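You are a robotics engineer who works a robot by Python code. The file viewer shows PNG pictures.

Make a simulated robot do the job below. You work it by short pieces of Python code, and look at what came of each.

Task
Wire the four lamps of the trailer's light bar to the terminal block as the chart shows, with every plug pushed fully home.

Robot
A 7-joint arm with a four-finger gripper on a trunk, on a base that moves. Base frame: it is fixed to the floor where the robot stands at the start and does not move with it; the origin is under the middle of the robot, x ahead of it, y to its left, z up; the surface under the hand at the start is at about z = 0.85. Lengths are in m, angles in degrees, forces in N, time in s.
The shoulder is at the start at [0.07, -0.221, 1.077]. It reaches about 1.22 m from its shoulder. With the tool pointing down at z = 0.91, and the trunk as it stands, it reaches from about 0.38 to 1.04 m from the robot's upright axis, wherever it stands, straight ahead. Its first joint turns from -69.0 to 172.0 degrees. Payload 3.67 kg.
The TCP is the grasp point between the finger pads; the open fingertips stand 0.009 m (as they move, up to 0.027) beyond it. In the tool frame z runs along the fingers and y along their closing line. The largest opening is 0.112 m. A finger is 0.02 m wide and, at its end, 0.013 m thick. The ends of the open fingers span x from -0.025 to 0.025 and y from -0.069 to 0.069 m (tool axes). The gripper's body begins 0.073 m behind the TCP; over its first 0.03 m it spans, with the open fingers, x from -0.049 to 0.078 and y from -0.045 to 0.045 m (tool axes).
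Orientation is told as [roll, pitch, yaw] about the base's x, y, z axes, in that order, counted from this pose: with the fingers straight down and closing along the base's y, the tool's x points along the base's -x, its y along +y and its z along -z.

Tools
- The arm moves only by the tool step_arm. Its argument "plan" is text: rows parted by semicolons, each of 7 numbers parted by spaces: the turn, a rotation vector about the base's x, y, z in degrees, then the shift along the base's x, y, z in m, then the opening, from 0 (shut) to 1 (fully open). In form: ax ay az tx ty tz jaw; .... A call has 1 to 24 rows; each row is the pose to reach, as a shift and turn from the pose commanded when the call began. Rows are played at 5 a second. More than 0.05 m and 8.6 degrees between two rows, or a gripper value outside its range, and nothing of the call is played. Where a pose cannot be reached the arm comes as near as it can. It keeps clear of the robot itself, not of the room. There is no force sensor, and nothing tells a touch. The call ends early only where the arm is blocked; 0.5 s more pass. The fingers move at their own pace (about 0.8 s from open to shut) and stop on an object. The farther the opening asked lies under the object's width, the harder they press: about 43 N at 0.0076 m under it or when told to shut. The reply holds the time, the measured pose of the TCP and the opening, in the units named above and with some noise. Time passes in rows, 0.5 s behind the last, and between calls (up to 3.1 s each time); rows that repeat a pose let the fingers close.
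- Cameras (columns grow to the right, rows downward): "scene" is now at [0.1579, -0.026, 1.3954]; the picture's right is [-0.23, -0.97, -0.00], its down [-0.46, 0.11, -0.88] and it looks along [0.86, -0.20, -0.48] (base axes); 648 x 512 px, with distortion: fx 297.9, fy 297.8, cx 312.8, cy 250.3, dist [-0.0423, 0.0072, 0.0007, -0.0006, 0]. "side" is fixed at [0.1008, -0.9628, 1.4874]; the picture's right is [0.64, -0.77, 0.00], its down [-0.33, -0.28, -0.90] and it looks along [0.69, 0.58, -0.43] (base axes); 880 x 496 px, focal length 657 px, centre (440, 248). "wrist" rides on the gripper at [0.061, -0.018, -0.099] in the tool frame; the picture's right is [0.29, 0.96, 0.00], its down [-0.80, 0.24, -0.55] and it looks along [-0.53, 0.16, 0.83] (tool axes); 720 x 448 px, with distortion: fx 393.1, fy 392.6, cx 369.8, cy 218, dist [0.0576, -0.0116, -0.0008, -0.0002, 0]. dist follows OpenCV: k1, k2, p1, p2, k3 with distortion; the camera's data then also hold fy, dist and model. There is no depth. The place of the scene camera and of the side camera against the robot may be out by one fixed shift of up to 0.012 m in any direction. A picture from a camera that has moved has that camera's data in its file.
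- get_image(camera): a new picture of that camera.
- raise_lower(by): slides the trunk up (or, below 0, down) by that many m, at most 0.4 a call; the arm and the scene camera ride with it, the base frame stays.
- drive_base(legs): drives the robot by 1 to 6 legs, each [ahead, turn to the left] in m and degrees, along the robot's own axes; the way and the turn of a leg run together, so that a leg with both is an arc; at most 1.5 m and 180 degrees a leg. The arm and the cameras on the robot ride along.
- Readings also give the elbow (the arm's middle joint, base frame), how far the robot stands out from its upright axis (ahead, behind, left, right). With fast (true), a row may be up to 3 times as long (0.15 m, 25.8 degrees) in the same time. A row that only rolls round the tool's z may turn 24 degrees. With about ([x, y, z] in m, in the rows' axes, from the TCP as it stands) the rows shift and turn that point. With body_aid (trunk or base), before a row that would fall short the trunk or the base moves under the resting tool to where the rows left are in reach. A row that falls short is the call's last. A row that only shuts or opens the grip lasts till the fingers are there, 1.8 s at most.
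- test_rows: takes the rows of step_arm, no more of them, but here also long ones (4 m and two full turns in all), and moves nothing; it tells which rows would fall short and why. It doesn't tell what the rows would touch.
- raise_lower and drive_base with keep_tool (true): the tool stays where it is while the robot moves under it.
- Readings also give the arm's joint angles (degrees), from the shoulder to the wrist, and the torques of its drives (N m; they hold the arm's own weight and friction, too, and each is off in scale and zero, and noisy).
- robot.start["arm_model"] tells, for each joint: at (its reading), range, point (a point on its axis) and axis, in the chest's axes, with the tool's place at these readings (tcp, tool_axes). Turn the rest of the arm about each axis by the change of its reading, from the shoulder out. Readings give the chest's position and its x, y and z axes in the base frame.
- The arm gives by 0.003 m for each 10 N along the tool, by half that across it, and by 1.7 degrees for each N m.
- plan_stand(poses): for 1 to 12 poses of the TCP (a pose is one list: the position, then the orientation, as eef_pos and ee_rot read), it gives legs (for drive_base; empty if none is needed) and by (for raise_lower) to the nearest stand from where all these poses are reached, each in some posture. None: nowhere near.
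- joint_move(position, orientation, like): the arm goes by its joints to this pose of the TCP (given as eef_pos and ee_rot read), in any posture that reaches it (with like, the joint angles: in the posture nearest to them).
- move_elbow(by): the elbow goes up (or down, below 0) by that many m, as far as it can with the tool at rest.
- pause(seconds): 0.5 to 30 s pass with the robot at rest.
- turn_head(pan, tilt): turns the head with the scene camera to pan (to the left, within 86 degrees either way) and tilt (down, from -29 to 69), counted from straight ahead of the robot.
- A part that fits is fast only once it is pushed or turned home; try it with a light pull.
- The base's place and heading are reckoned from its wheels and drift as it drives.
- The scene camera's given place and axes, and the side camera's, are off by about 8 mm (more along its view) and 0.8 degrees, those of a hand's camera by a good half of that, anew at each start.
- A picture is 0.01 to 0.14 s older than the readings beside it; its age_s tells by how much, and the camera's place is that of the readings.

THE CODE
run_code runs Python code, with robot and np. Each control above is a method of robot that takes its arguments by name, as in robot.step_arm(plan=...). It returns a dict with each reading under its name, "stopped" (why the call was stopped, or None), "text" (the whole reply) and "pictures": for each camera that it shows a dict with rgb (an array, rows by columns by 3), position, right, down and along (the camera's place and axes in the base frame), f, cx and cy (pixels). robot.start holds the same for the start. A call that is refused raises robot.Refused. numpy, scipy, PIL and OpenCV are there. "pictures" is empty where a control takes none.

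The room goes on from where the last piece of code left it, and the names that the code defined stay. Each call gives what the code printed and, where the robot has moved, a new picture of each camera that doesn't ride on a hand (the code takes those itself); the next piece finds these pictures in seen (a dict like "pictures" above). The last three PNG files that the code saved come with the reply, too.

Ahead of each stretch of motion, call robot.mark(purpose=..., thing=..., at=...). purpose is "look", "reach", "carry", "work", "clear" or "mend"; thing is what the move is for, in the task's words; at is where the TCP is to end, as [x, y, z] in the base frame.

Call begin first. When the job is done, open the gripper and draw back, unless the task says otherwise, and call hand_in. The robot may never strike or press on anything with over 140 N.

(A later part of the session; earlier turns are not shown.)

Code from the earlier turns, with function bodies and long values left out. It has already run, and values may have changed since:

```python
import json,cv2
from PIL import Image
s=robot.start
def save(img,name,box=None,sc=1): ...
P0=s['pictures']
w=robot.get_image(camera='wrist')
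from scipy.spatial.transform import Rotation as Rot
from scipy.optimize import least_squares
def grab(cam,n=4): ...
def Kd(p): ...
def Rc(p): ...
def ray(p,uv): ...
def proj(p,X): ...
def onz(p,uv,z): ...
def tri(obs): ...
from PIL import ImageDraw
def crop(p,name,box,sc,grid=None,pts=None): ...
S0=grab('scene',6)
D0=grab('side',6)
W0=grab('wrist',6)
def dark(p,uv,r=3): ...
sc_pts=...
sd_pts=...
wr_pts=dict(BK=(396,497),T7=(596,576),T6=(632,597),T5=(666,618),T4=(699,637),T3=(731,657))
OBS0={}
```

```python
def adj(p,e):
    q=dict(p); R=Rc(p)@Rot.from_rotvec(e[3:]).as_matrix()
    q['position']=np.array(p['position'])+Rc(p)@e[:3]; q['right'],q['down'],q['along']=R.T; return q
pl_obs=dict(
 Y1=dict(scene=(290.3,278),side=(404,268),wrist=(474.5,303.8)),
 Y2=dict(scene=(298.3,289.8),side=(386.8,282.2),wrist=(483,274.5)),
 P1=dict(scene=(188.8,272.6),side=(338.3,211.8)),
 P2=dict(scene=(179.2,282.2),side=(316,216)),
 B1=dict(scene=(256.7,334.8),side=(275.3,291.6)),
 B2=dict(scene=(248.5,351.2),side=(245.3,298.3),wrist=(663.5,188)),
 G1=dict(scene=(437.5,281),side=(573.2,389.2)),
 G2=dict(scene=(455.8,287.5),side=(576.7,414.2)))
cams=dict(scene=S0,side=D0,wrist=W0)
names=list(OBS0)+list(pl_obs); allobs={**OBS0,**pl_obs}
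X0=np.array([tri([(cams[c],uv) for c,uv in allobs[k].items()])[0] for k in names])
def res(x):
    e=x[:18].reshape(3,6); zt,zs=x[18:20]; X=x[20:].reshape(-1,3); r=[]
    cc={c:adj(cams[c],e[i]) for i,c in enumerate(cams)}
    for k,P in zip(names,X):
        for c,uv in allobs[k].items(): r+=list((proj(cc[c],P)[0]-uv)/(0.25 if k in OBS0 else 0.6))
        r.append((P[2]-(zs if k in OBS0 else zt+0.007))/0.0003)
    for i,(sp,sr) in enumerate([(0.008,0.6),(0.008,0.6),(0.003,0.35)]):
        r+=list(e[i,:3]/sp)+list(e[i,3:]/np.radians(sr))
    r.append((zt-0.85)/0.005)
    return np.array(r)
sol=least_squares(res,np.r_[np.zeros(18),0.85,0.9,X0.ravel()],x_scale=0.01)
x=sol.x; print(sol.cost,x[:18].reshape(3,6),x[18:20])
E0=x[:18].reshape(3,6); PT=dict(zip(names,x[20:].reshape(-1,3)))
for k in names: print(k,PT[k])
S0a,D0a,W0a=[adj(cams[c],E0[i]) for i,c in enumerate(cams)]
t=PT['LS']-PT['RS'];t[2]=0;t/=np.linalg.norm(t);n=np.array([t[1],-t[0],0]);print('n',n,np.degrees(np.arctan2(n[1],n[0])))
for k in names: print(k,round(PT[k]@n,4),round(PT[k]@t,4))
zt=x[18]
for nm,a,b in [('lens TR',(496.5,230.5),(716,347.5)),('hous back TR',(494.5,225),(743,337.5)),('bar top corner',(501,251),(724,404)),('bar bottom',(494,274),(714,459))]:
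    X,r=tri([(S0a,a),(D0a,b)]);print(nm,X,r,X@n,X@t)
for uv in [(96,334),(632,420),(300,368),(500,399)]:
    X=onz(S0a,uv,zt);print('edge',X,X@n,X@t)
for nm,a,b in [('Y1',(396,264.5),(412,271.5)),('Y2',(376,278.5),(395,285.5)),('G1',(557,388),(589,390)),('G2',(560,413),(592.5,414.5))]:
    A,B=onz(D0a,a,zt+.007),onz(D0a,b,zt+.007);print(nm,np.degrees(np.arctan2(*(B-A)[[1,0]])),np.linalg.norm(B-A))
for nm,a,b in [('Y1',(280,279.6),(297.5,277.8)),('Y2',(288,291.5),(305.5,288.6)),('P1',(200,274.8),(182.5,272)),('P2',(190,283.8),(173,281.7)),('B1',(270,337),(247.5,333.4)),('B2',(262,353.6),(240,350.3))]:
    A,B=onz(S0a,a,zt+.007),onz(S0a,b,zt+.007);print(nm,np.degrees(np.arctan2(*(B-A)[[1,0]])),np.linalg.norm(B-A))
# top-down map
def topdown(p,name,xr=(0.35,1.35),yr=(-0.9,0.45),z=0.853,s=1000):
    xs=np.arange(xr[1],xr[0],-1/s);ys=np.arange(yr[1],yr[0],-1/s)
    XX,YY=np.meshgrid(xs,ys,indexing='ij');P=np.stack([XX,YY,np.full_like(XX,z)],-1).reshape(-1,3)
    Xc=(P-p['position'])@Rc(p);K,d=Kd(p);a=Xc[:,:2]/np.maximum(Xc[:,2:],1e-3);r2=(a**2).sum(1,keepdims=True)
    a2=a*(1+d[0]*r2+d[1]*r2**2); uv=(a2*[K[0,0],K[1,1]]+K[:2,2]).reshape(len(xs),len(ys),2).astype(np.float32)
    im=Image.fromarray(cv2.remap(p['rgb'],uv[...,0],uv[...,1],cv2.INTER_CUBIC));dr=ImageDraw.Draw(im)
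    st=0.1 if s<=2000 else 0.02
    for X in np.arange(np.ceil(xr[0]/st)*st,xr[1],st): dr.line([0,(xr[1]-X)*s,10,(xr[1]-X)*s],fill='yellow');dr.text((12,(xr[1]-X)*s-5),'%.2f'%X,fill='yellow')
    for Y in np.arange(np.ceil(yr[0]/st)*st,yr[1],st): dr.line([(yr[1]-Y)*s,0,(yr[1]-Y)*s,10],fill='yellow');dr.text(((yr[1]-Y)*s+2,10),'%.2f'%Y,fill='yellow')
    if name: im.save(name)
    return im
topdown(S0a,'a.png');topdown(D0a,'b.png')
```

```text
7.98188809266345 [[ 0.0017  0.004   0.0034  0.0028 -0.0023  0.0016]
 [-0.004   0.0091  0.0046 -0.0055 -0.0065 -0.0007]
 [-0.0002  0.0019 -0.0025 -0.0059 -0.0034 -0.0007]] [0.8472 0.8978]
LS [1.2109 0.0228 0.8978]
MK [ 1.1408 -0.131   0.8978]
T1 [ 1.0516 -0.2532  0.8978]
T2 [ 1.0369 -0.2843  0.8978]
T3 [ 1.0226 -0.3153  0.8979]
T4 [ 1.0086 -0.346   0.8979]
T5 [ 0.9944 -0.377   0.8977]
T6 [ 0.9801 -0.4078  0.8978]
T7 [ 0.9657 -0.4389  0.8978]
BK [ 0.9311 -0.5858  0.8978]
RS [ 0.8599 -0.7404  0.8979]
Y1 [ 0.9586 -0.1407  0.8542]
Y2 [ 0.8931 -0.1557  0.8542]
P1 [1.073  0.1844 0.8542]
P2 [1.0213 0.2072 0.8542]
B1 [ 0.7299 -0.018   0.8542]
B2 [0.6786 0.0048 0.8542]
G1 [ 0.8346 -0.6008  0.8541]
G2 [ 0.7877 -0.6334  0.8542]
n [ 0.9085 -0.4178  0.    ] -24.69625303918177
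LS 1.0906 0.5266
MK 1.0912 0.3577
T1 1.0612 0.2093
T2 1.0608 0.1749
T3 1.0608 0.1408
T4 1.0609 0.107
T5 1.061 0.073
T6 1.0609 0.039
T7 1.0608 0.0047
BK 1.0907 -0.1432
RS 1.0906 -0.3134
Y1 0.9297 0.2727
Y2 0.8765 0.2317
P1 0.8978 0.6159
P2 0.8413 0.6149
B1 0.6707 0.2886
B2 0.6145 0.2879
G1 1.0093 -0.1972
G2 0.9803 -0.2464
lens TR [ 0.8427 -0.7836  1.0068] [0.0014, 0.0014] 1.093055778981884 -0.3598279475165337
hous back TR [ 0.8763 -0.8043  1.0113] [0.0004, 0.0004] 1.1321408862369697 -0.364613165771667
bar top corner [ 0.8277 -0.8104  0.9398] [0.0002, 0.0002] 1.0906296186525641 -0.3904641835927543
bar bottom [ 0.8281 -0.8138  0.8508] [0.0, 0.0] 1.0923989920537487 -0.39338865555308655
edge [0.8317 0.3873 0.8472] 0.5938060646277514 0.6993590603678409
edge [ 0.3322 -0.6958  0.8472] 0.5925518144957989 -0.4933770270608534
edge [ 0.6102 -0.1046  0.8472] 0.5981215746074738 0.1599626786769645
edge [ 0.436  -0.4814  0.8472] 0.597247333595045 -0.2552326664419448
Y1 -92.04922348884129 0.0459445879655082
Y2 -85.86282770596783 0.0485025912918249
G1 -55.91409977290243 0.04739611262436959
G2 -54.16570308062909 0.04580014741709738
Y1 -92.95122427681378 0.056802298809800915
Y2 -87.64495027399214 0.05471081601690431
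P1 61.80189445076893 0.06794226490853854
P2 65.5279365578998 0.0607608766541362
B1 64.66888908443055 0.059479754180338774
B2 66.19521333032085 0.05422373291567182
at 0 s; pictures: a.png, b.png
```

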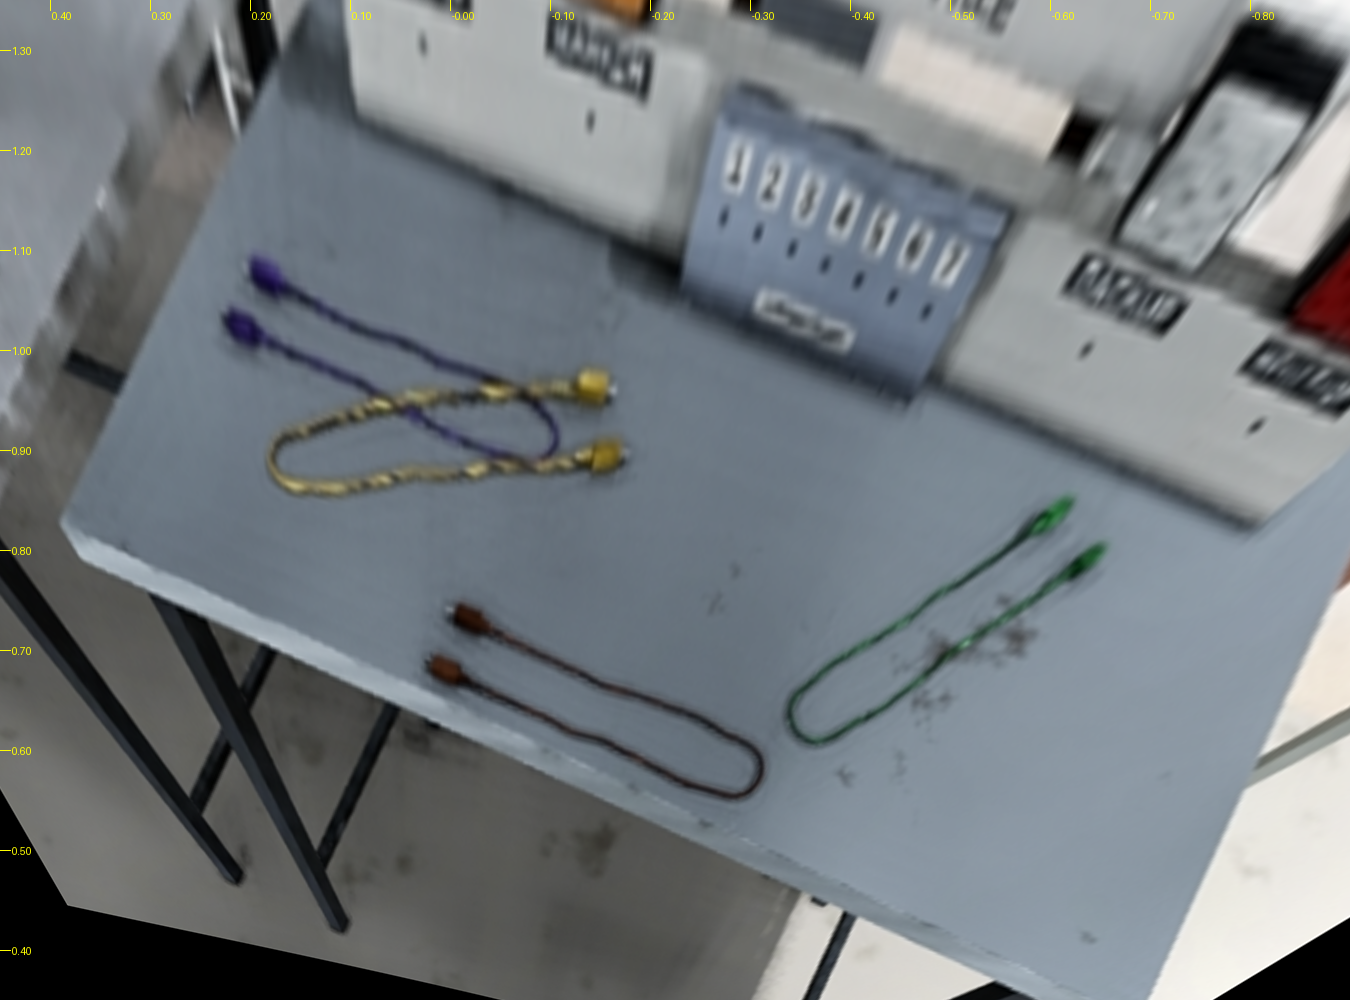

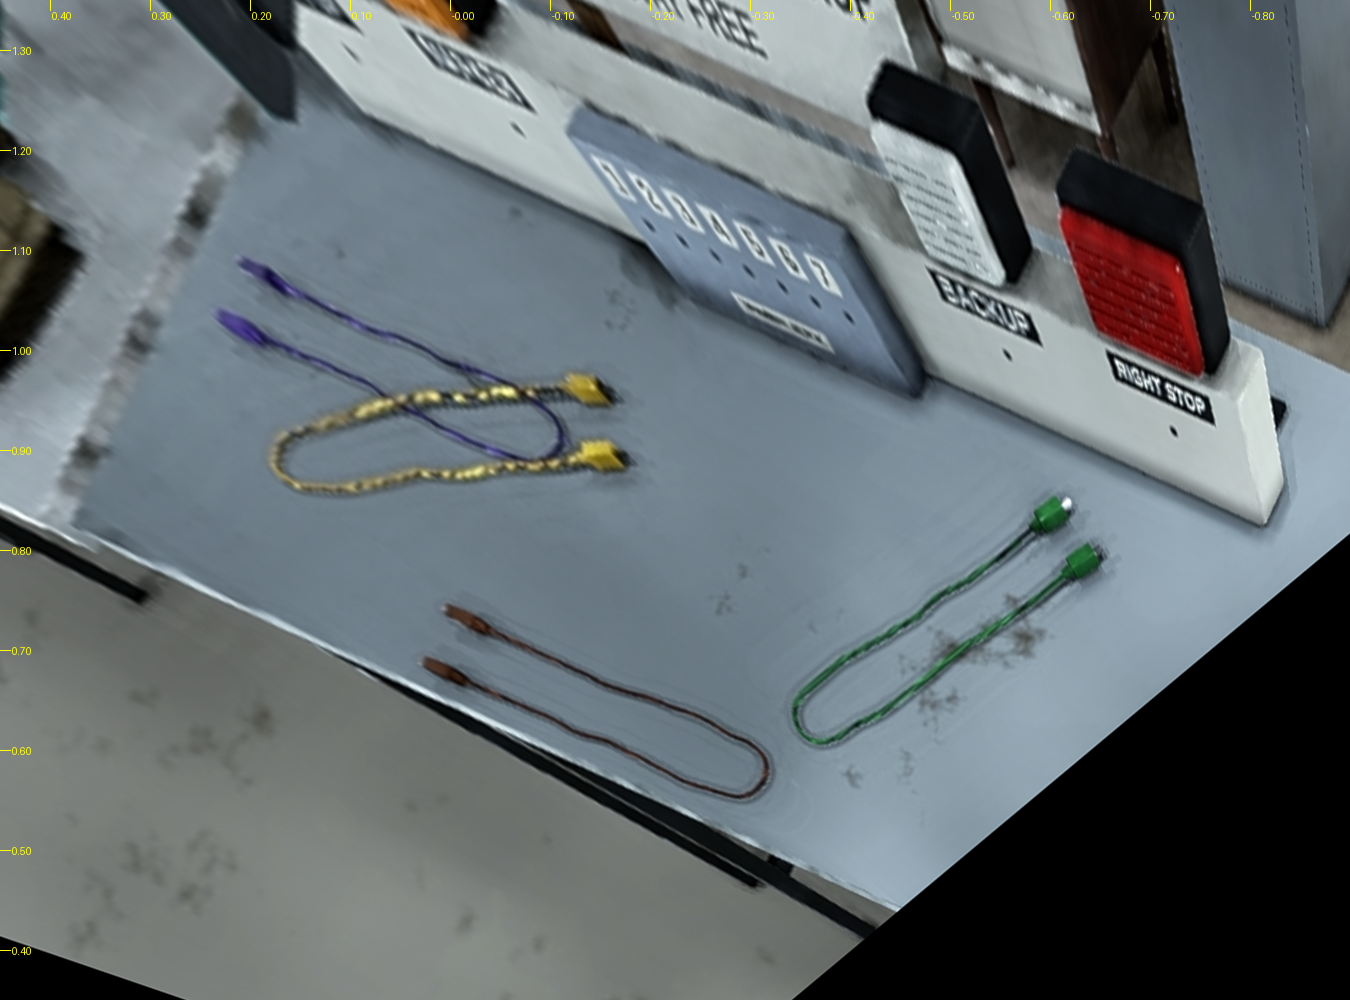

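```python
R0=np.diag([-1.,1,-1])
def Rtool(yaw,tilt=0,roll=0):
    # tilt>0: fingers point forward (toward plug's pin), body leans back
    return Rot.from_euler('xyz',[roll,-tilt,yaw],degrees=True).as_matrix()@R0
def eul(R): return Rot.from_matrix(R@R0.T).as_euler('xyz',degrees=True)
def Rof(e): return Rot.from_euler('xyz',e,degrees=True).as_matrix()@R0
print(Rtool(0,10))
tcp=np.array(s['eef_pos']);Rt=Rof(s['ee_rot'])
pts=[tcp+Rt@np.array([a,b,c]) for a in(-0.049,0.078) for b in(-0.045,0.045) for c in(-0.073,-0.103)]+[tcp+Rt@np.array([a,b,0.009]) for a in(-0.025,0.025) for b in(-0.056,0.056)]+[tcp]
crop(S0,'a.png',(425,60,565,215),6,10,proj(S0a,pts))
crop(D0,'b.png',(290,0,440,205),5,10,proj(D0a,pts))
yawN=-24.7
PY=dict(Y1=-92,Y2=-87,P1=63,P2=65,B1=65,B2=66,G1=-55.5,G2=-54.5)
def dirv(y): return np.array([np.cos(np.radians(y)),np.sin(np.radians(y)),0])
poses={}
for k,y in PY.items(): poses[k]=list(PT[k]-0.025*dirv(y)+[0,0,0.02])+[0,-10,y]
for k in ['LS','MK','T2','T3','T5','T7','BK','RS']: poses[k]=list(PT[k]-0.04*dirv(yawN)+[0,0,0.02])+[0,-10,yawN]
sel=['Y1','Y2','P1','P2','B1','B2','G2','LS','MK','T5','BK','RS']
r=robot.plan_stand(poses=[[float(v) for v in poses[k]] for k in sel]);print(r['text'])
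```

```text
[[-0.9848  0.      0.1736]
 [ 0.      1.      0.    ]
 [-0.1736  0.     -0.9848]]
legs: [[0.225, 0.0]]
by: 0.0
at 0 s; pictures: scene, side, a.png, b.png
```

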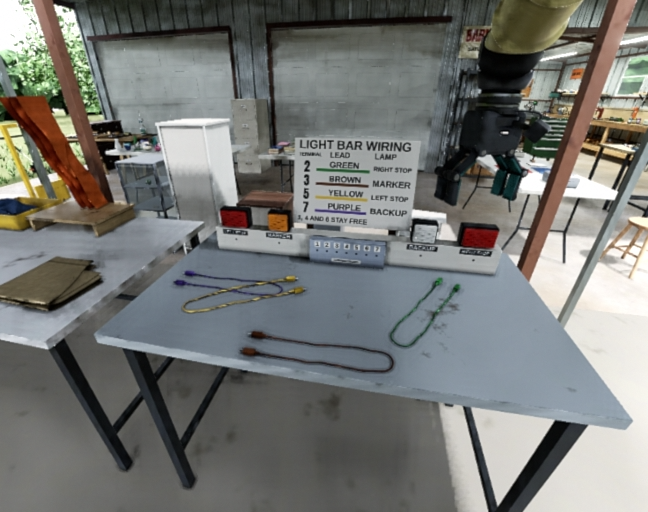

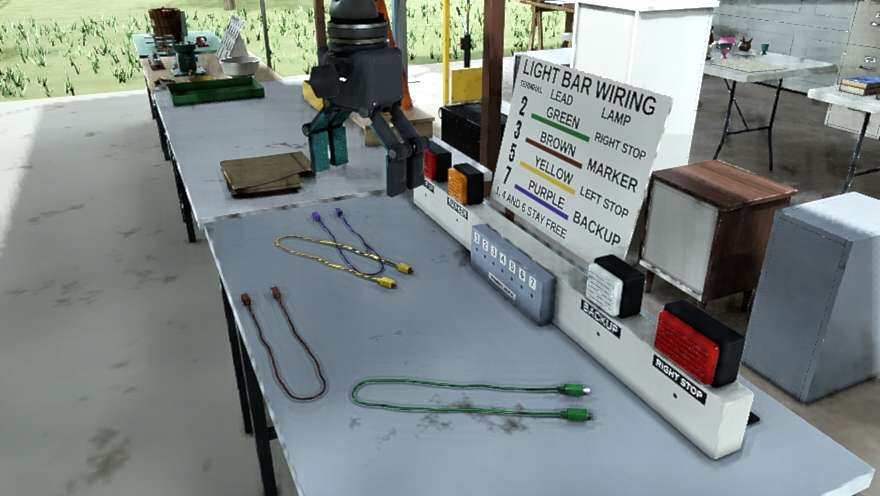

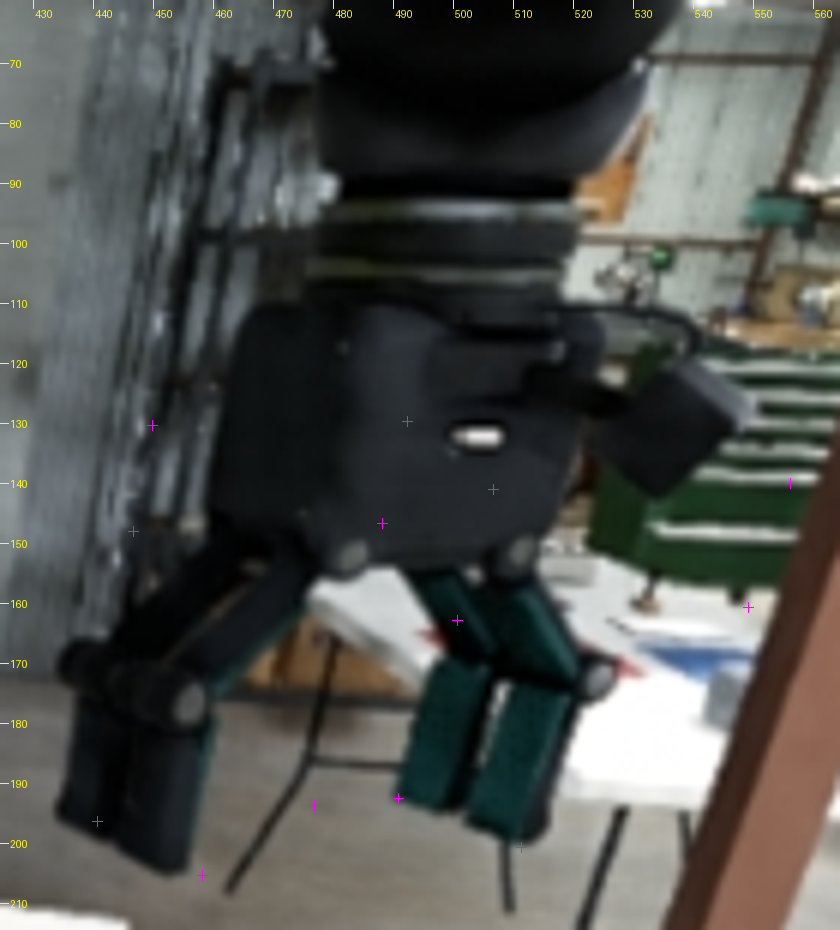

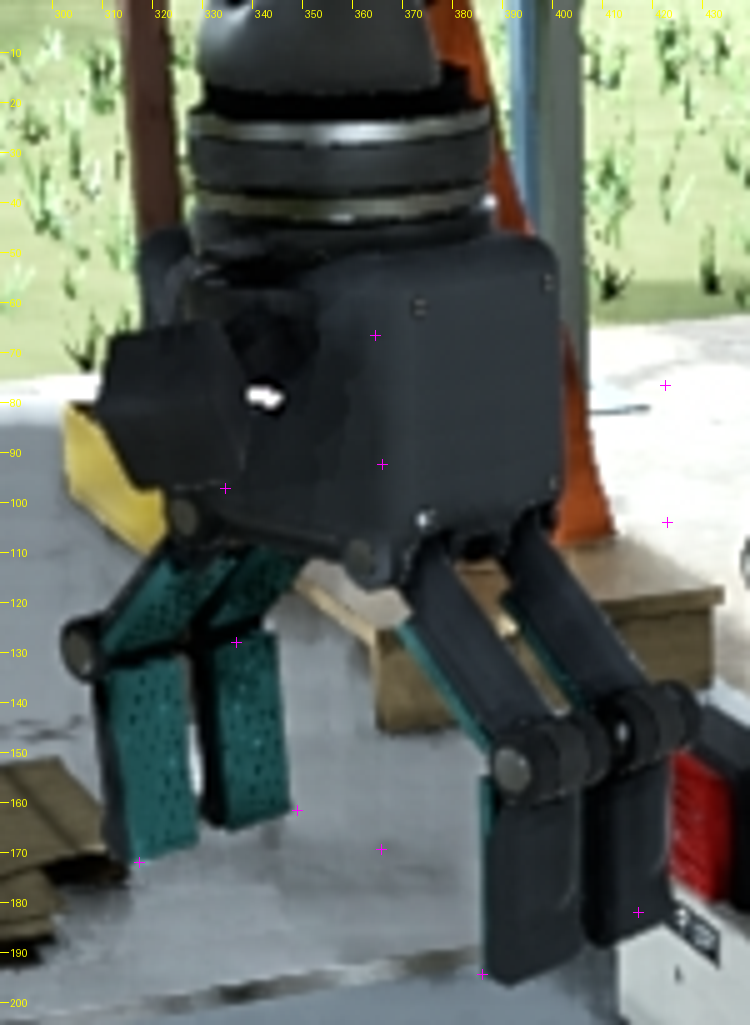

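```python
robot.mark(purpose='reach',thing='green lead (stand from which all leads and sockets are in reach)',at=[0.826,-0.435,1.229])
r=robot.drive_base(legs=[[0.235,0]]);print(r['text'])
LAST=r
S1=grab('scene',6);D1=grab('side',6);W1=grab('wrist',6)
W1['tcp']=np.array(r['eef_pos']);W1['rot']=np.array(r['ee_rot'])
crop(S1,'a.png',(100,200,648,480),2.6,20)
crop(W1,'b.png',(0,0,720,448),2,20)
print({k:v for k,v in W1.items() if k!='rgb'});print({k:v for k,v in D1.items() if k!='rgb'})
```

```text
time: 2.2
eef_pos: [0.8239, -0.4347, 1.2292]
ee_rot: [0.0, 0.1, -0.1]
finger_gap: 0.1119
joint angles: [169.6, -4.9, -29.5, 103.7, 10.0, -69.8, -32.0]
joint torques: [19.41, -9.17, -6.57, -11.09, 0.08, 0.04, -0.06]
elbow: [0.4289, -0.1967, 1.5798]
trunk travel left (down, up): [-0.525, 0.315]
robot x, y, heading: [0.2367, 0.0013, -0.1]
stands out: [0.654, 0.28, 0.3, 0.513]
chest position: [0.2337, 0.0007, 1.0772]
chest axes: [[1.0, -0.0022, 0.0003], [0.0022, 1.0, 0.0001], [-0.0003, -0.0001, 1.0]]
head pan, tilt: [-13.4, 28.4]
{'position': array([ 0.7619, -0.4529,  1.3281]), 'right': array([-0.2861,  0.9582,  0.0016]), 'down': array([0.7979, 0.2374, 0.5542]), 'along': array([ 0.5306,  0.1598, -0.8324]), 'f': 393.1, 'cx': 369.8, 'cy': 218.0, 'fy': 392.6, 'dist': array([ 0.0576, -0.0116, -0.0008, -0.0002,  0.    ]), 'model': 'radial', 'age_s': 0.12, 'tcp': array([ 0.8239, -0.4347,  1.2292]), 'rot': array([ 0. ,  0.1, -0.1])}
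{'position': array([ 0.1008, -0.9628,  1.4874]), 'right': array([ 0.6381, -0.7699,  0.    ]), 'down': array([-0.3335, -0.2764, -0.9013]), 'along': array([ 0.6939,  0.5752, -0.4332]), 'f': 657.2, 'cx': 440.0, 'cy': 248.0, 'age_s': 0.134}
at 2 s; pictures: scene, side, a.png, b.png
```

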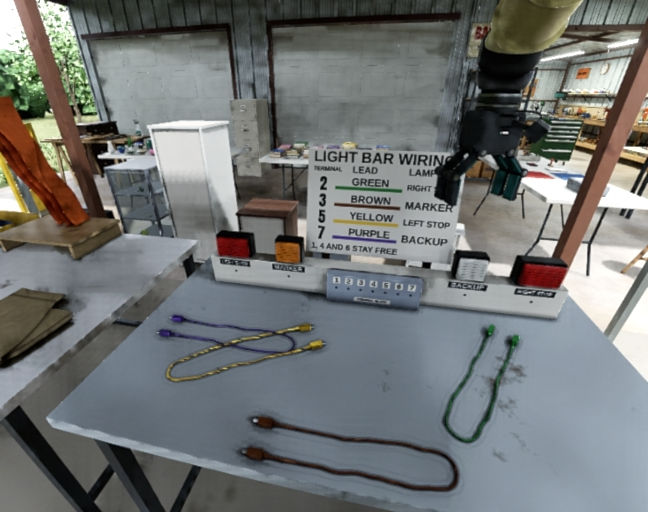

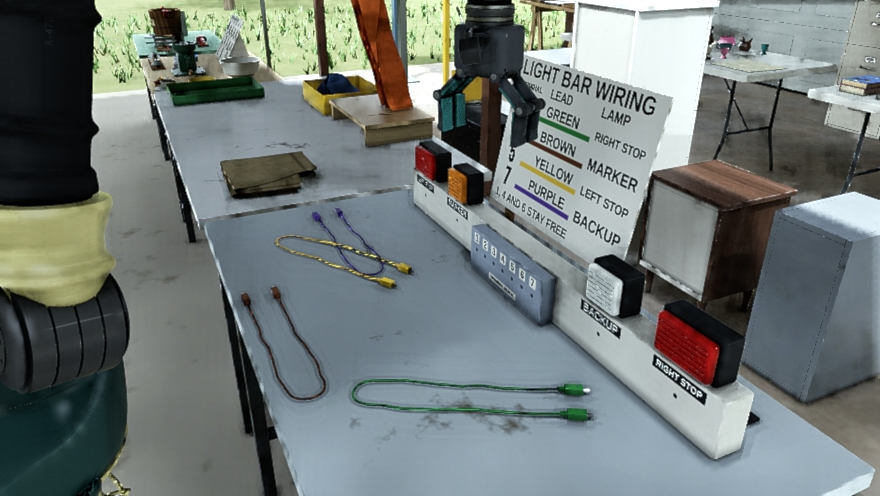

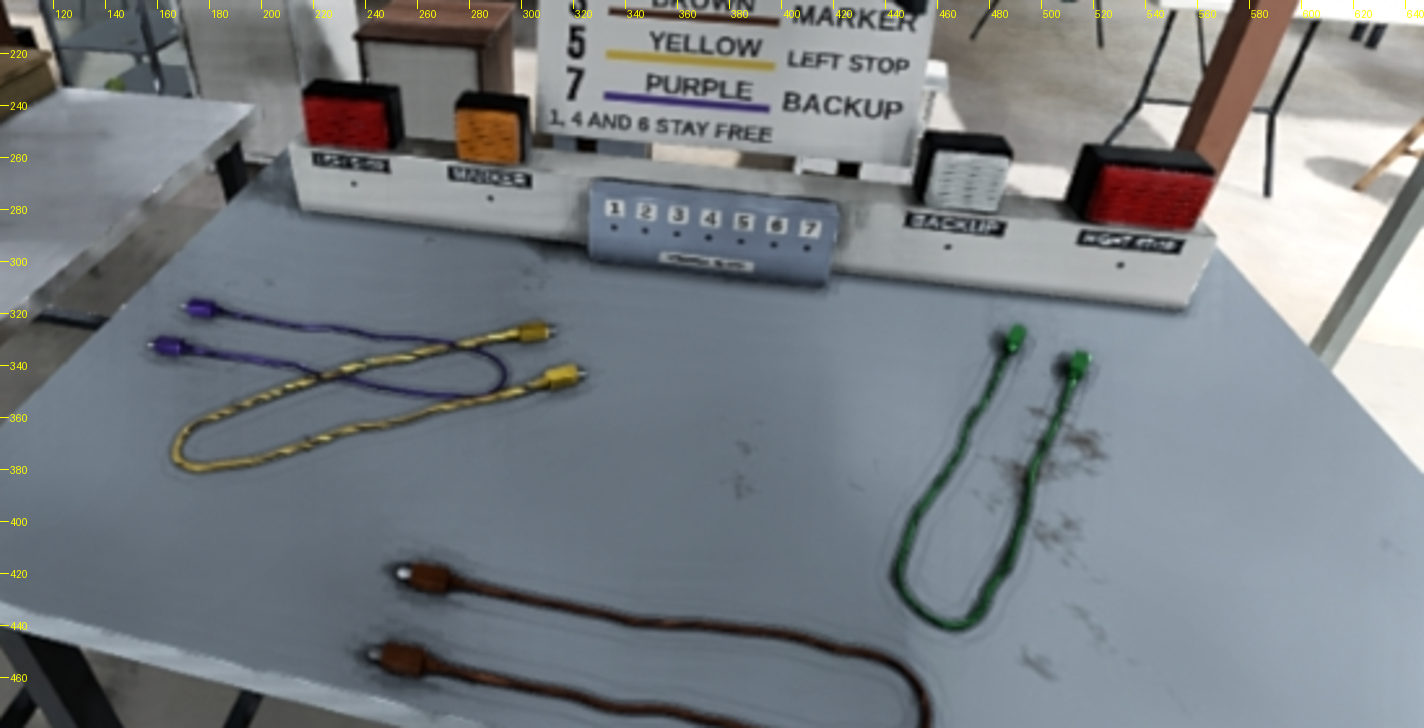

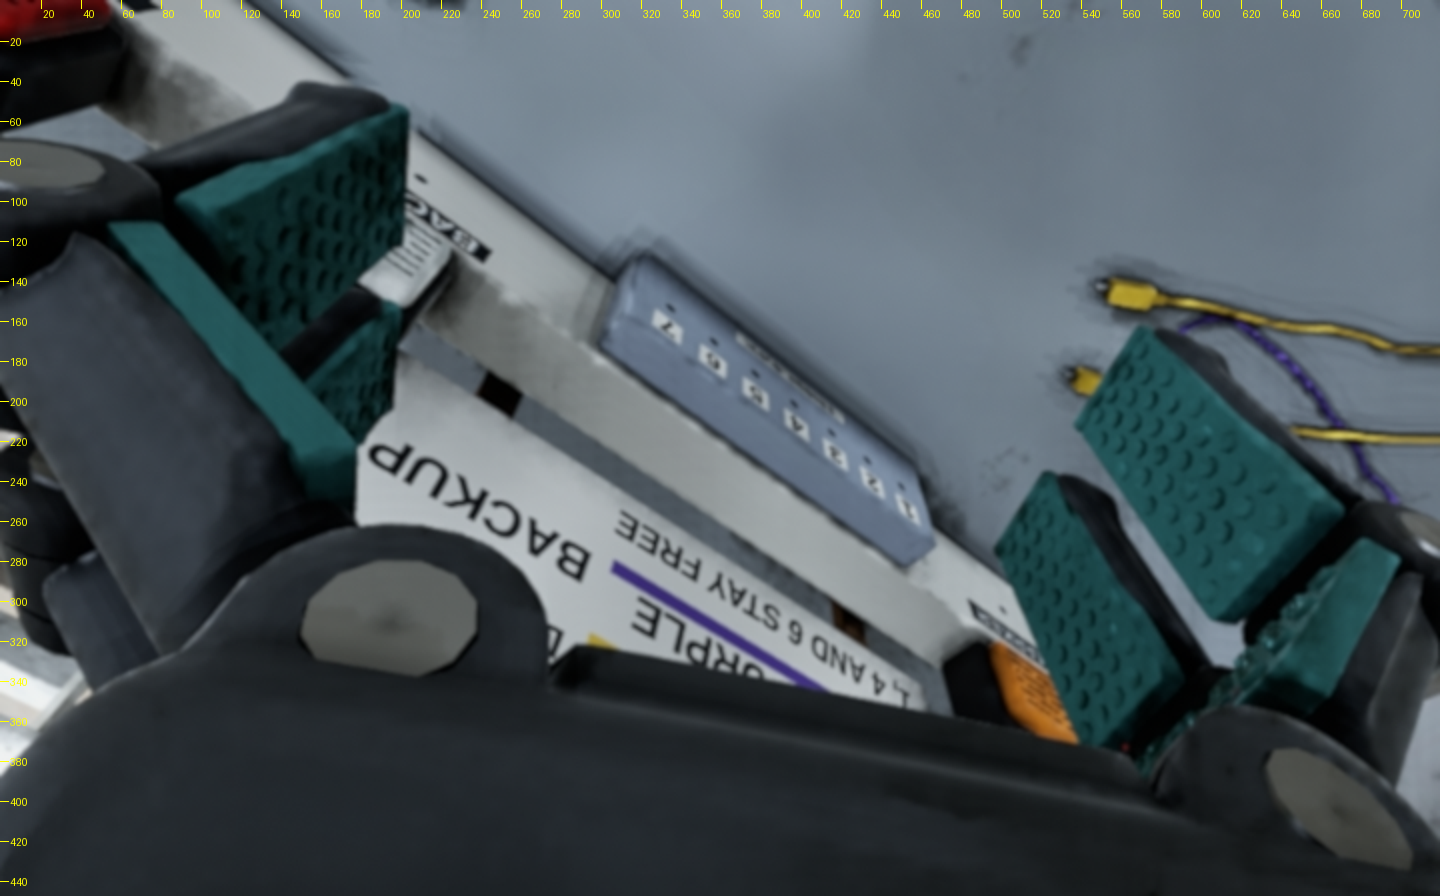

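```python
ps=[robot.get_image(camera='wrist') for _ in range(4)]
for q in ps:
    p=q['pictures']['wrist'];print(p['position'],p['along'],p['right'],p['age_s'],q['taken'],q['text'],np.abs(p['rgb'].astype(float)-ps[0]['pictures']['wrist']['rgb']).mean())
print(s['pictures']['wrist']['position'],W0['position'],W0['along'],W0['right'])
def rows_for(start,wps):
    # start=(p,R); wps list of (p,R,jaw) -> text
    p0,Rs=start;out=[]
    for p,R,j in wps:
        rv=Rot.from_matrix(R@Rs.T).as_rotvec(degrees=True);d=np.array(p)-p0
        out.append(' '.join('%.3f'%v for v in rv)+' '+' '.join('%.5f'%v for v in d)+' %.4f'%j)
    return '; '.join(out)
CMD=[np.array([0.8235,-0.4344,1.2290]),Rtool(0,0)]
def P_(k,up=0.0):
    q=poses[k];return (np.array(q[:3])+[0,0,up],Rtool(q[5],10),0.3)
seq=[('G2',.05),('G2',0),('RS',0),('G1',0),('T2',0),('Y1',0),('LS',0),('Y2',0),('T5',0)]
print(robot.test_rows(plan=rows_for(CMD,[P_(*a) for a in seq]))['text'])
seq=[('P1',0),('T7',0),('P2',0),('BK',0)]
print(robot.test_rows(plan=rows_for(CMD,[P_(*a) for a in seq]))['text'])
seq=[('BK',0),('B1',0),('T3',0),('B2',0),('MK',0)]
print(robot.test_rows(plan=rows_for(CMD,[P_(*a) for a in seq]))['text'])
```

```text
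[ 0.7619 -0.4529  1.3281] [ 0.5306  0.1598 -0.8324] [-0.2861  0.9582  0.0016] 0.12  taken 0.0
[ 0.7619 -0.4529  1.3281] [ 0.5306  0.1598 -0.8324] [-0.2861  0.9582  0.0016] 0.12  taken 5.9571769593253965
[ 0.7619 -0.4529  1.3281] [ 0.5306  0.1598 -0.8324] [-0.2861  0.9582  0.0016] 0.12  taken 3.4646856398809525
[ 0.7619 -0.4529  1.3281] [ 0.5306  0.1598 -0.8324] [-0.2861  0.9582  0.0016] 0.12  taken 1.984417369378307
[ 0.5302 -0.4533  1.3289] [ 0.5302 -0.4533  1.3289] [ 0.5318  0.1595 -0.8316] [-0.2879  0.9576 -0.0003]
would fall short: row 6 (row 6: the arm would meet the robot's body; short by 0.148 m and 61.0 degrees; another posture of the arm reaches the last pose; with body_aid the robot looks for a place from which the rows are in reach)
every row is in reach
every row is in reach
at 2 s; pictures: scene, side
```

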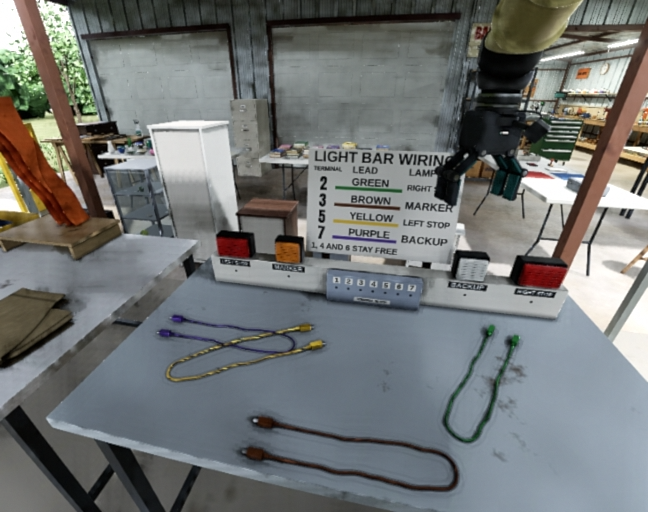

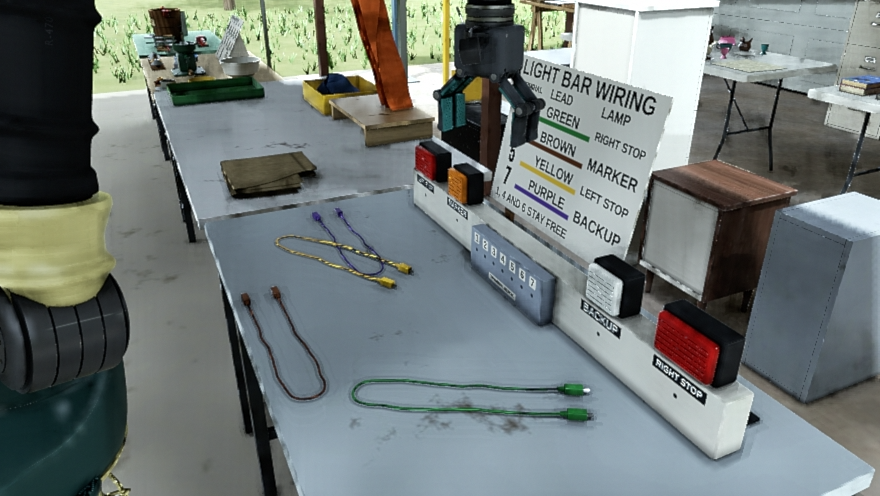

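```python
p=robot.get_image(camera='wrist')['pictures']['wrist'];print(p['position'],p['along'])
def T(seq,start=None):
    r=robot.test_rows(plan=rows_for(start or CMD,[P_(*a) if isinstance(a[0],str) else a for a in seq]));print([a if isinstance(a[0],str) else 'wp' for a in seq],'\n   ',r['text']);return r
r=T([('Y1',0),('LS',0),('Y2',0),('T5',0)]);print(r.keys())
T([('T2',0),('Y1',0),('LS',0),('Y2',0),('T5',0)])
T([('G2',0),('RS',0),('G1',0),('T2',0),('Y1',0.1),('Y1',0)])
T([('G2',0),('RS',0),('G1',0),('T2',0),('LS',0),('Y1',0)])
T([('G2',0),('RS',0),('G1',0),('T2',0),('Y2',0)])
T([('G2',0),('RS',0),('G1',0),('T2',0),('P1',0)])
T([('G2',0),('RS',0),('G1',0),('T2',0),('MK',0)])
p=robot.get_image(camera='wrist')['pictures']['wrist'];print(p['position'],p['along'])
AM=s['arm_model']
def FK(q,chest=np.array([0.2337,0.0007,1.0772])):
    R=np.eye(3);tt=np.zeros(3);pts=[]
    for i in range(7):
        a=np.array(AM['axis'][i]);a/=np.linalg.norm(a);pt=np.array(AM['point'][i]);pts.append(R@pt+tt+chest)
        Ri=Rot.from_rotvec(a*np.radians(q[i]-AM['at'][i])).as_matrix()
        tt=R@(pt-Ri@pt)+tt;R=R@Ri
    return R@np.array(AM['tcp'])+tt+chest,R@np.array(AM['tool_axes']).T,pts
print(FK(LAST['joint angles']))
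def IK(p,R,q0,elb=None,w=0.0002):
    lo,hi=np.array(AM['range']).T
    def f(q):
        P,RR,pts=FK(q);r=list(P-p)+list(0.3*Rot.from_matrix(RR@R.T).as_rotvec())+list(w*np.radians(q-q0))
        return r
    o=least_squares(f,np.clip(q0,lo+.1,hi-.1),bounds=(lo,hi));return o.x,np.sqrt(2*o.cost)
q=np.array(LAST['joint angles'])
for k in ['G2','RS','G1','T2','Y1','LS','Y2','T5','P1','T7','P2','BK','B1','T3','B2','MK']:
    q,e=IK(*P_(k)[:2],q);print(k,q.round(0),round(e,4),FK(q)[2][3])
```

```text
[ 0.7619 -0.4529  1.3281] [ 0.5306  0.1598 -0.8324]
[('Y1', 0), ('LS', 0), ('Y2', 0), ('T5', 0)] 
    would fall short: row 1 (row 1: the arm would meet the robot's body; short by 0.091 m and 16.0 degrees; another posture of the arm reaches the last pose; with body_aid the robot looks for a place from which the rows are in reach)
dict_keys(['stopped', 'text', 'would fall short', 'pictures'])
[('T2', 0), ('Y1', 0), ('LS', 0), ('Y2', 0), ('T5', 0)] 
    would fall short: row 2 (row 2: the arm would meet the robot's body; short by 0.155 m and 64.0 degrees; another posture of the arm reaches the last pose; with body_aid the robot looks for a place from which the rows are in reach)
[('G2', 0), ('RS', 0), ('G1', 0), ('T2', 0), ('Y1', 0.1), ('Y1', 0)] 
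    would fall short: row 5 (row 5: the arm would meet the robot's body; short by 0.153 m and 62.0 degrees; another posture of the arm reaches the last pose; with body_aid the robot looks for a place from which the rows are in reach)
[('G2', 0), ('RS', 0), ('G1', 0), ('T2', 0), ('LS', 0), ('Y1', 0)] 
    every row is in reach
[('G2', 0), ('RS', 0), ('G1', 0), ('T2', 0), ('Y2', 0)] 
    would fall short: row 5 (row 5: the arm would meet the robot's body; short by 0.168 m and 58.0 degrees; another posture of the arm reaches the last pose; with body_aid the robot looks for a place from which the rows are in reach)
[('G2', 0), ('RS', 0), ('G1', 0), ('T2', 0), ('P1', 0)] 
    every row is in reach
[('G2', 0), ('RS', 0), ('G1', 0), ('T2', 0), ('MK', 0)] 
    every row is in reach
[ 0.7619 -0.4529  1.3281] [ 0.5306  0.1598 -0.8324]
(array([ 0.8252, -0.4338,  1.2296]), array([[-1.    , -0.0003,  0.0013],
       [-0.0003,  1.    ,  0.0004],
       [-0.0013,  0.0004, -1.    ]]), [array([ 0.3036, -0.1353,  1.0773]), array([ 0.3036, -0.2206,  1.0773]), array([ 0.3317, -0.2073,  1.2302]), array([ 0.4287, -0.1941,  1.5826]), array([ 0.5649, -0.2716,  1.5635]), array([ 0.8249, -0.4339,  1.4511]), array([ 0.825 , -0.4338,  1.3961])])
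G2 [146.  10. -40. 119.  33. -22. -13.] 0.0002 [ 0.6109 -0.3363  1.4821]
RS [149.  22. -42. 102.  18. -33. -35.] 0.0001 [ 0.5731 -0.4345  1.4688]
G1 [142.   5. -38. 116.  36. -25.  -9.] 0.0001 [ 0.6409 -0.2924  1.4681]
T2 [142. -16. -17. 105.  35. -35.  -6.] 0.0001 [ 0.6409 -0.0907  1.4529]
Y1 [142. -23.  -3. 104.  16. -40.  91.] 0.0003 [ 0.6263 -0.0194  1.4338]
LS [127. -18.   6.  65.  -1. -53.  44.] 0.0002 [ 0.7204 -0.057   1.3442]
Y2 [148. -23.  -1. 115.  18. -34.  83.] 0.0003 [ 0.5908 -0.0181  1.4623]
T5 [148.  11.  -6. 110. -17. -29.  28.] 0.0003 [ 0.6015 -0.32    1.4933]
P1 [126.  -7.  33.  79. -24. -44. -22.] 0.0003 [ 0.7398 -0.1406  1.3511]
T7 [149.   9. -15. 112.  -2. -27.   9.] 0.0003 [ 0.5945 -0.3108  1.5003]
P2 [132. -12.  29.  86. -12. -39. -28.] 0.0002 [ 0.7016 -0.0919  1.3883]
BK [150.  16. -27. 108.   3. -29.  -9.] 0.0003 [ 0.5797 -0.3828  1.4885]
B1 [154.   1.  23. 138. -16. -11. -29.] 0.0002 [ 0.5601 -0.2129  1.531 ]
T3 [145.  -2.  -9. 107.   7. -29.  13.] 0.0002 [ 0.6282 -0.2074  1.4849]
B2 [156.  -1.  28. 143. -23.  -8. -18.] 0.0002 [ 0.5422 -0.192   1.5398]
MK [136. -10.   3.  87.  -1. -41.  34.] 0.0003 [ 0.6841 -0.1323  1.4224]
at 2 s; pictures: scene, side
```

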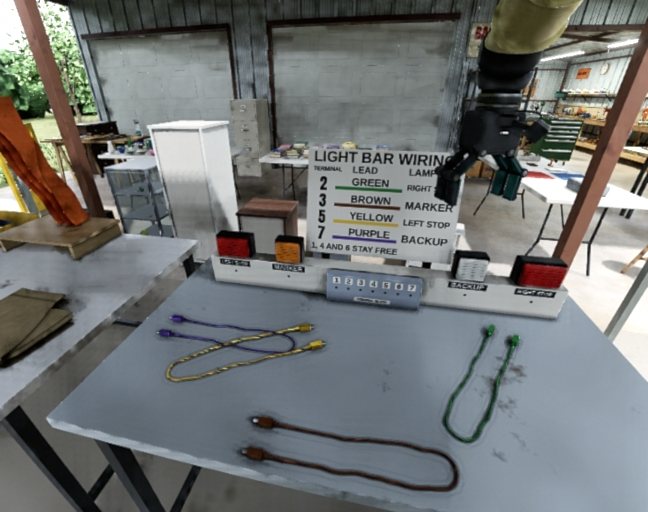

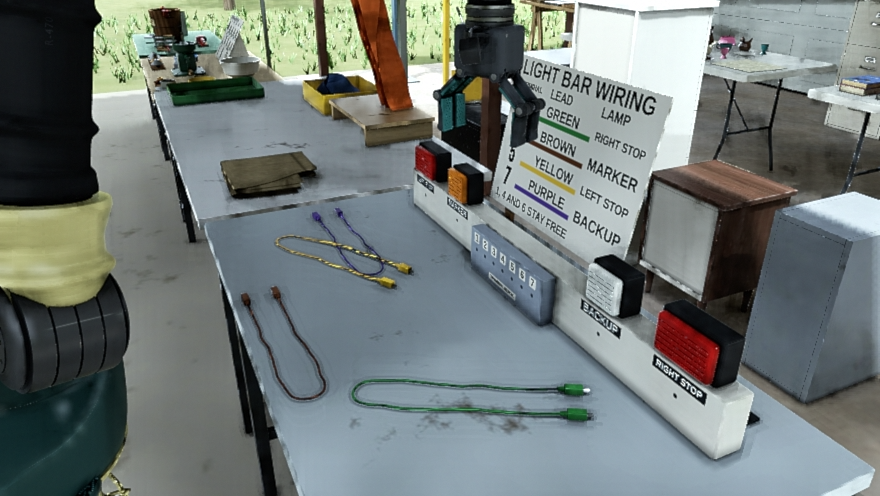

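```python
from scipy.interpolate import CubicSpline,PchipInterpolator
JAW=1.0;LOG=[]
def mkpath(wps,v=0.04,w=7.5,nmin=2,start=None,jaw0=None):
    p0,Rs=start or CMD
    Ps=np.array([p0]+[np.array(q[0],float) for q in wps])
    Rv=np.array([np.zeros(3)]+[Rot.from_matrix(q[1]@Rs.T).as_rotvec(degrees=True) for q in wps])
    J=np.array([JAW if jaw0 is None else jaw0]+[q[2] for q in wps])
    d=np.maximum(np.linalg.norm(np.diff(Ps,axis=0),axis=1)/v,np.linalg.norm(np.diff(Rv,axis=0),axis=1)/w)+1e-6
    u=np.r_[0,np.cumsum(d)];f=PchipInterpolator(u,np.c_[Ps,Rv,J]) if len(wps)>1 else (lambda x:np.array([np.interp(x,u,c) for c in np.c_[Ps,Rv,J].T]).T)
    uu=np.linspace(0,u[-1],400);Y=f(uu)
    ds=np.maximum(np.linalg.norm(np.diff(Y[:,:3],axis=0),axis=1)/v,np.linalg.norm(np.diff(Y[:,3:6],axis=0),axis=1)/w)+1e-9
    S=np.r_[0,np.cumsum(ds)];L=S[-1]
    N=max(nmin,int(np.ceil(L+(1.5 if L>2 else 0.5))))
    while True:
        k=np.arange(N);wt=np.minimum(1,np.minimum((k+1)/2.0,(N-k)/2.6))
        if wt.sum()>=L or N>60: break
        N+=1
    sk=np.cumsum(wt)/wt.sum()*L;Y=f(np.interp(sk,S,uu))
    return [(y[:3],Rot.from_rotvec(y[3:6],degrees=True).as_matrix()@Rs,float(np.clip(y[6],0,1))) for y in Y]
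def play(rows,test=True,quiet=False):
    global CMD,JAW,LAST
    assert len(rows)<=24,len(rows)
    txt=rows_for(CMD,rows)
    if test:
        tr=robot.test_rows(plan=txt)
        if 'every row is in reach' not in tr['text']: print('NOT PLAYED',tr['text']);return None
    r=robot.step_arm(plan=txt);LAST=r
    CMD=[np.array(rows[-1][0]),rows[-1][1]];JAW=rows[-1][2]
    e=np.array(r['eef_pos'])-CMD[0];er=Rot.from_matrix(Rof(r['ee_rot'])@CMD[1].T).as_rotvec(degrees=True)
    LOG.append(dict(t=r['time'],cmd=(CMD[0].copy(),CMD[1].copy()),pos=np.array(r['eef_pos']),rot=np.array(r['ee_rot']),gap=r['finger_gap'],q=r['joint angles'],tau=r['joint torques']))
    print('t',r['time'],'rows',len(rows),'pos',r['eef_pos'],'rot',r['ee_rot'],'gap',r['finger_gap'],'err mm n,t,z',np.round([e@n*1e3,e@t*1e3,e[2]*1e3],1),'rot err',er.round(2),'stopped',r['stopped'])
    if not quiet: print('   q',r['joint angles'],'tau',r['joint torques'],'elbow',r['elbow'],'chest',r['chest position'])
    return r
WP={}
def wshot(name,nn=6):
    p=grab('wrist',nn);p['tcp']=np.array(LAST['eef_pos']);p['rot']=np.array(LAST['ee_rot']);p['cmd']=(CMD[0].copy(),CMD[1].copy());p['gap']=LAST['finger_gap'];WP[name]=p;return p
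WP['W1']=W1;W1['cmd']=(CMD[0].copy(),CMD[1].copy())
tgt=np.array(poses['G2'][:3])+[0,0,0.075]
robot.mark(purpose='reach',thing='green lead, first plug',at=[float(v) for v in poses['G2'][:3]])
rows=mkpath([(tgt,Rtool(-54.5,10),0.3)])
r=play(rows);print(r['pictures'].keys())
Wg=wshot('g2h');D2=grab('side',4)
crop(Wg,'a.png',(0,0,720,448),2,20)
crop(D2,'b.png',(440,130,680,440),4,10)
```

```text
t 4.7 rows 10 pos [0.7753, -0.6126, 0.9475] rot [0.2, -9.9, -54.8] gap 0.0339 err mm n,t,z [ 1.8  1.3 -1.7] rot err [ 0.2  -0.1  -0.27] stopped None
   q [149.4, 4.4, -44.5, 117.4, 31.7, -31.0, -11.9] tau [23.84, -19.38, -10.88, -7.52, 0.01, 0.2, -0.01] elbow [0.5896, -0.2864, 1.5096] chest [0.2337, 0.0008, 1.0772]
dict_keys([])
at 5 s; pictures: scene, side, a.png, b.png
```

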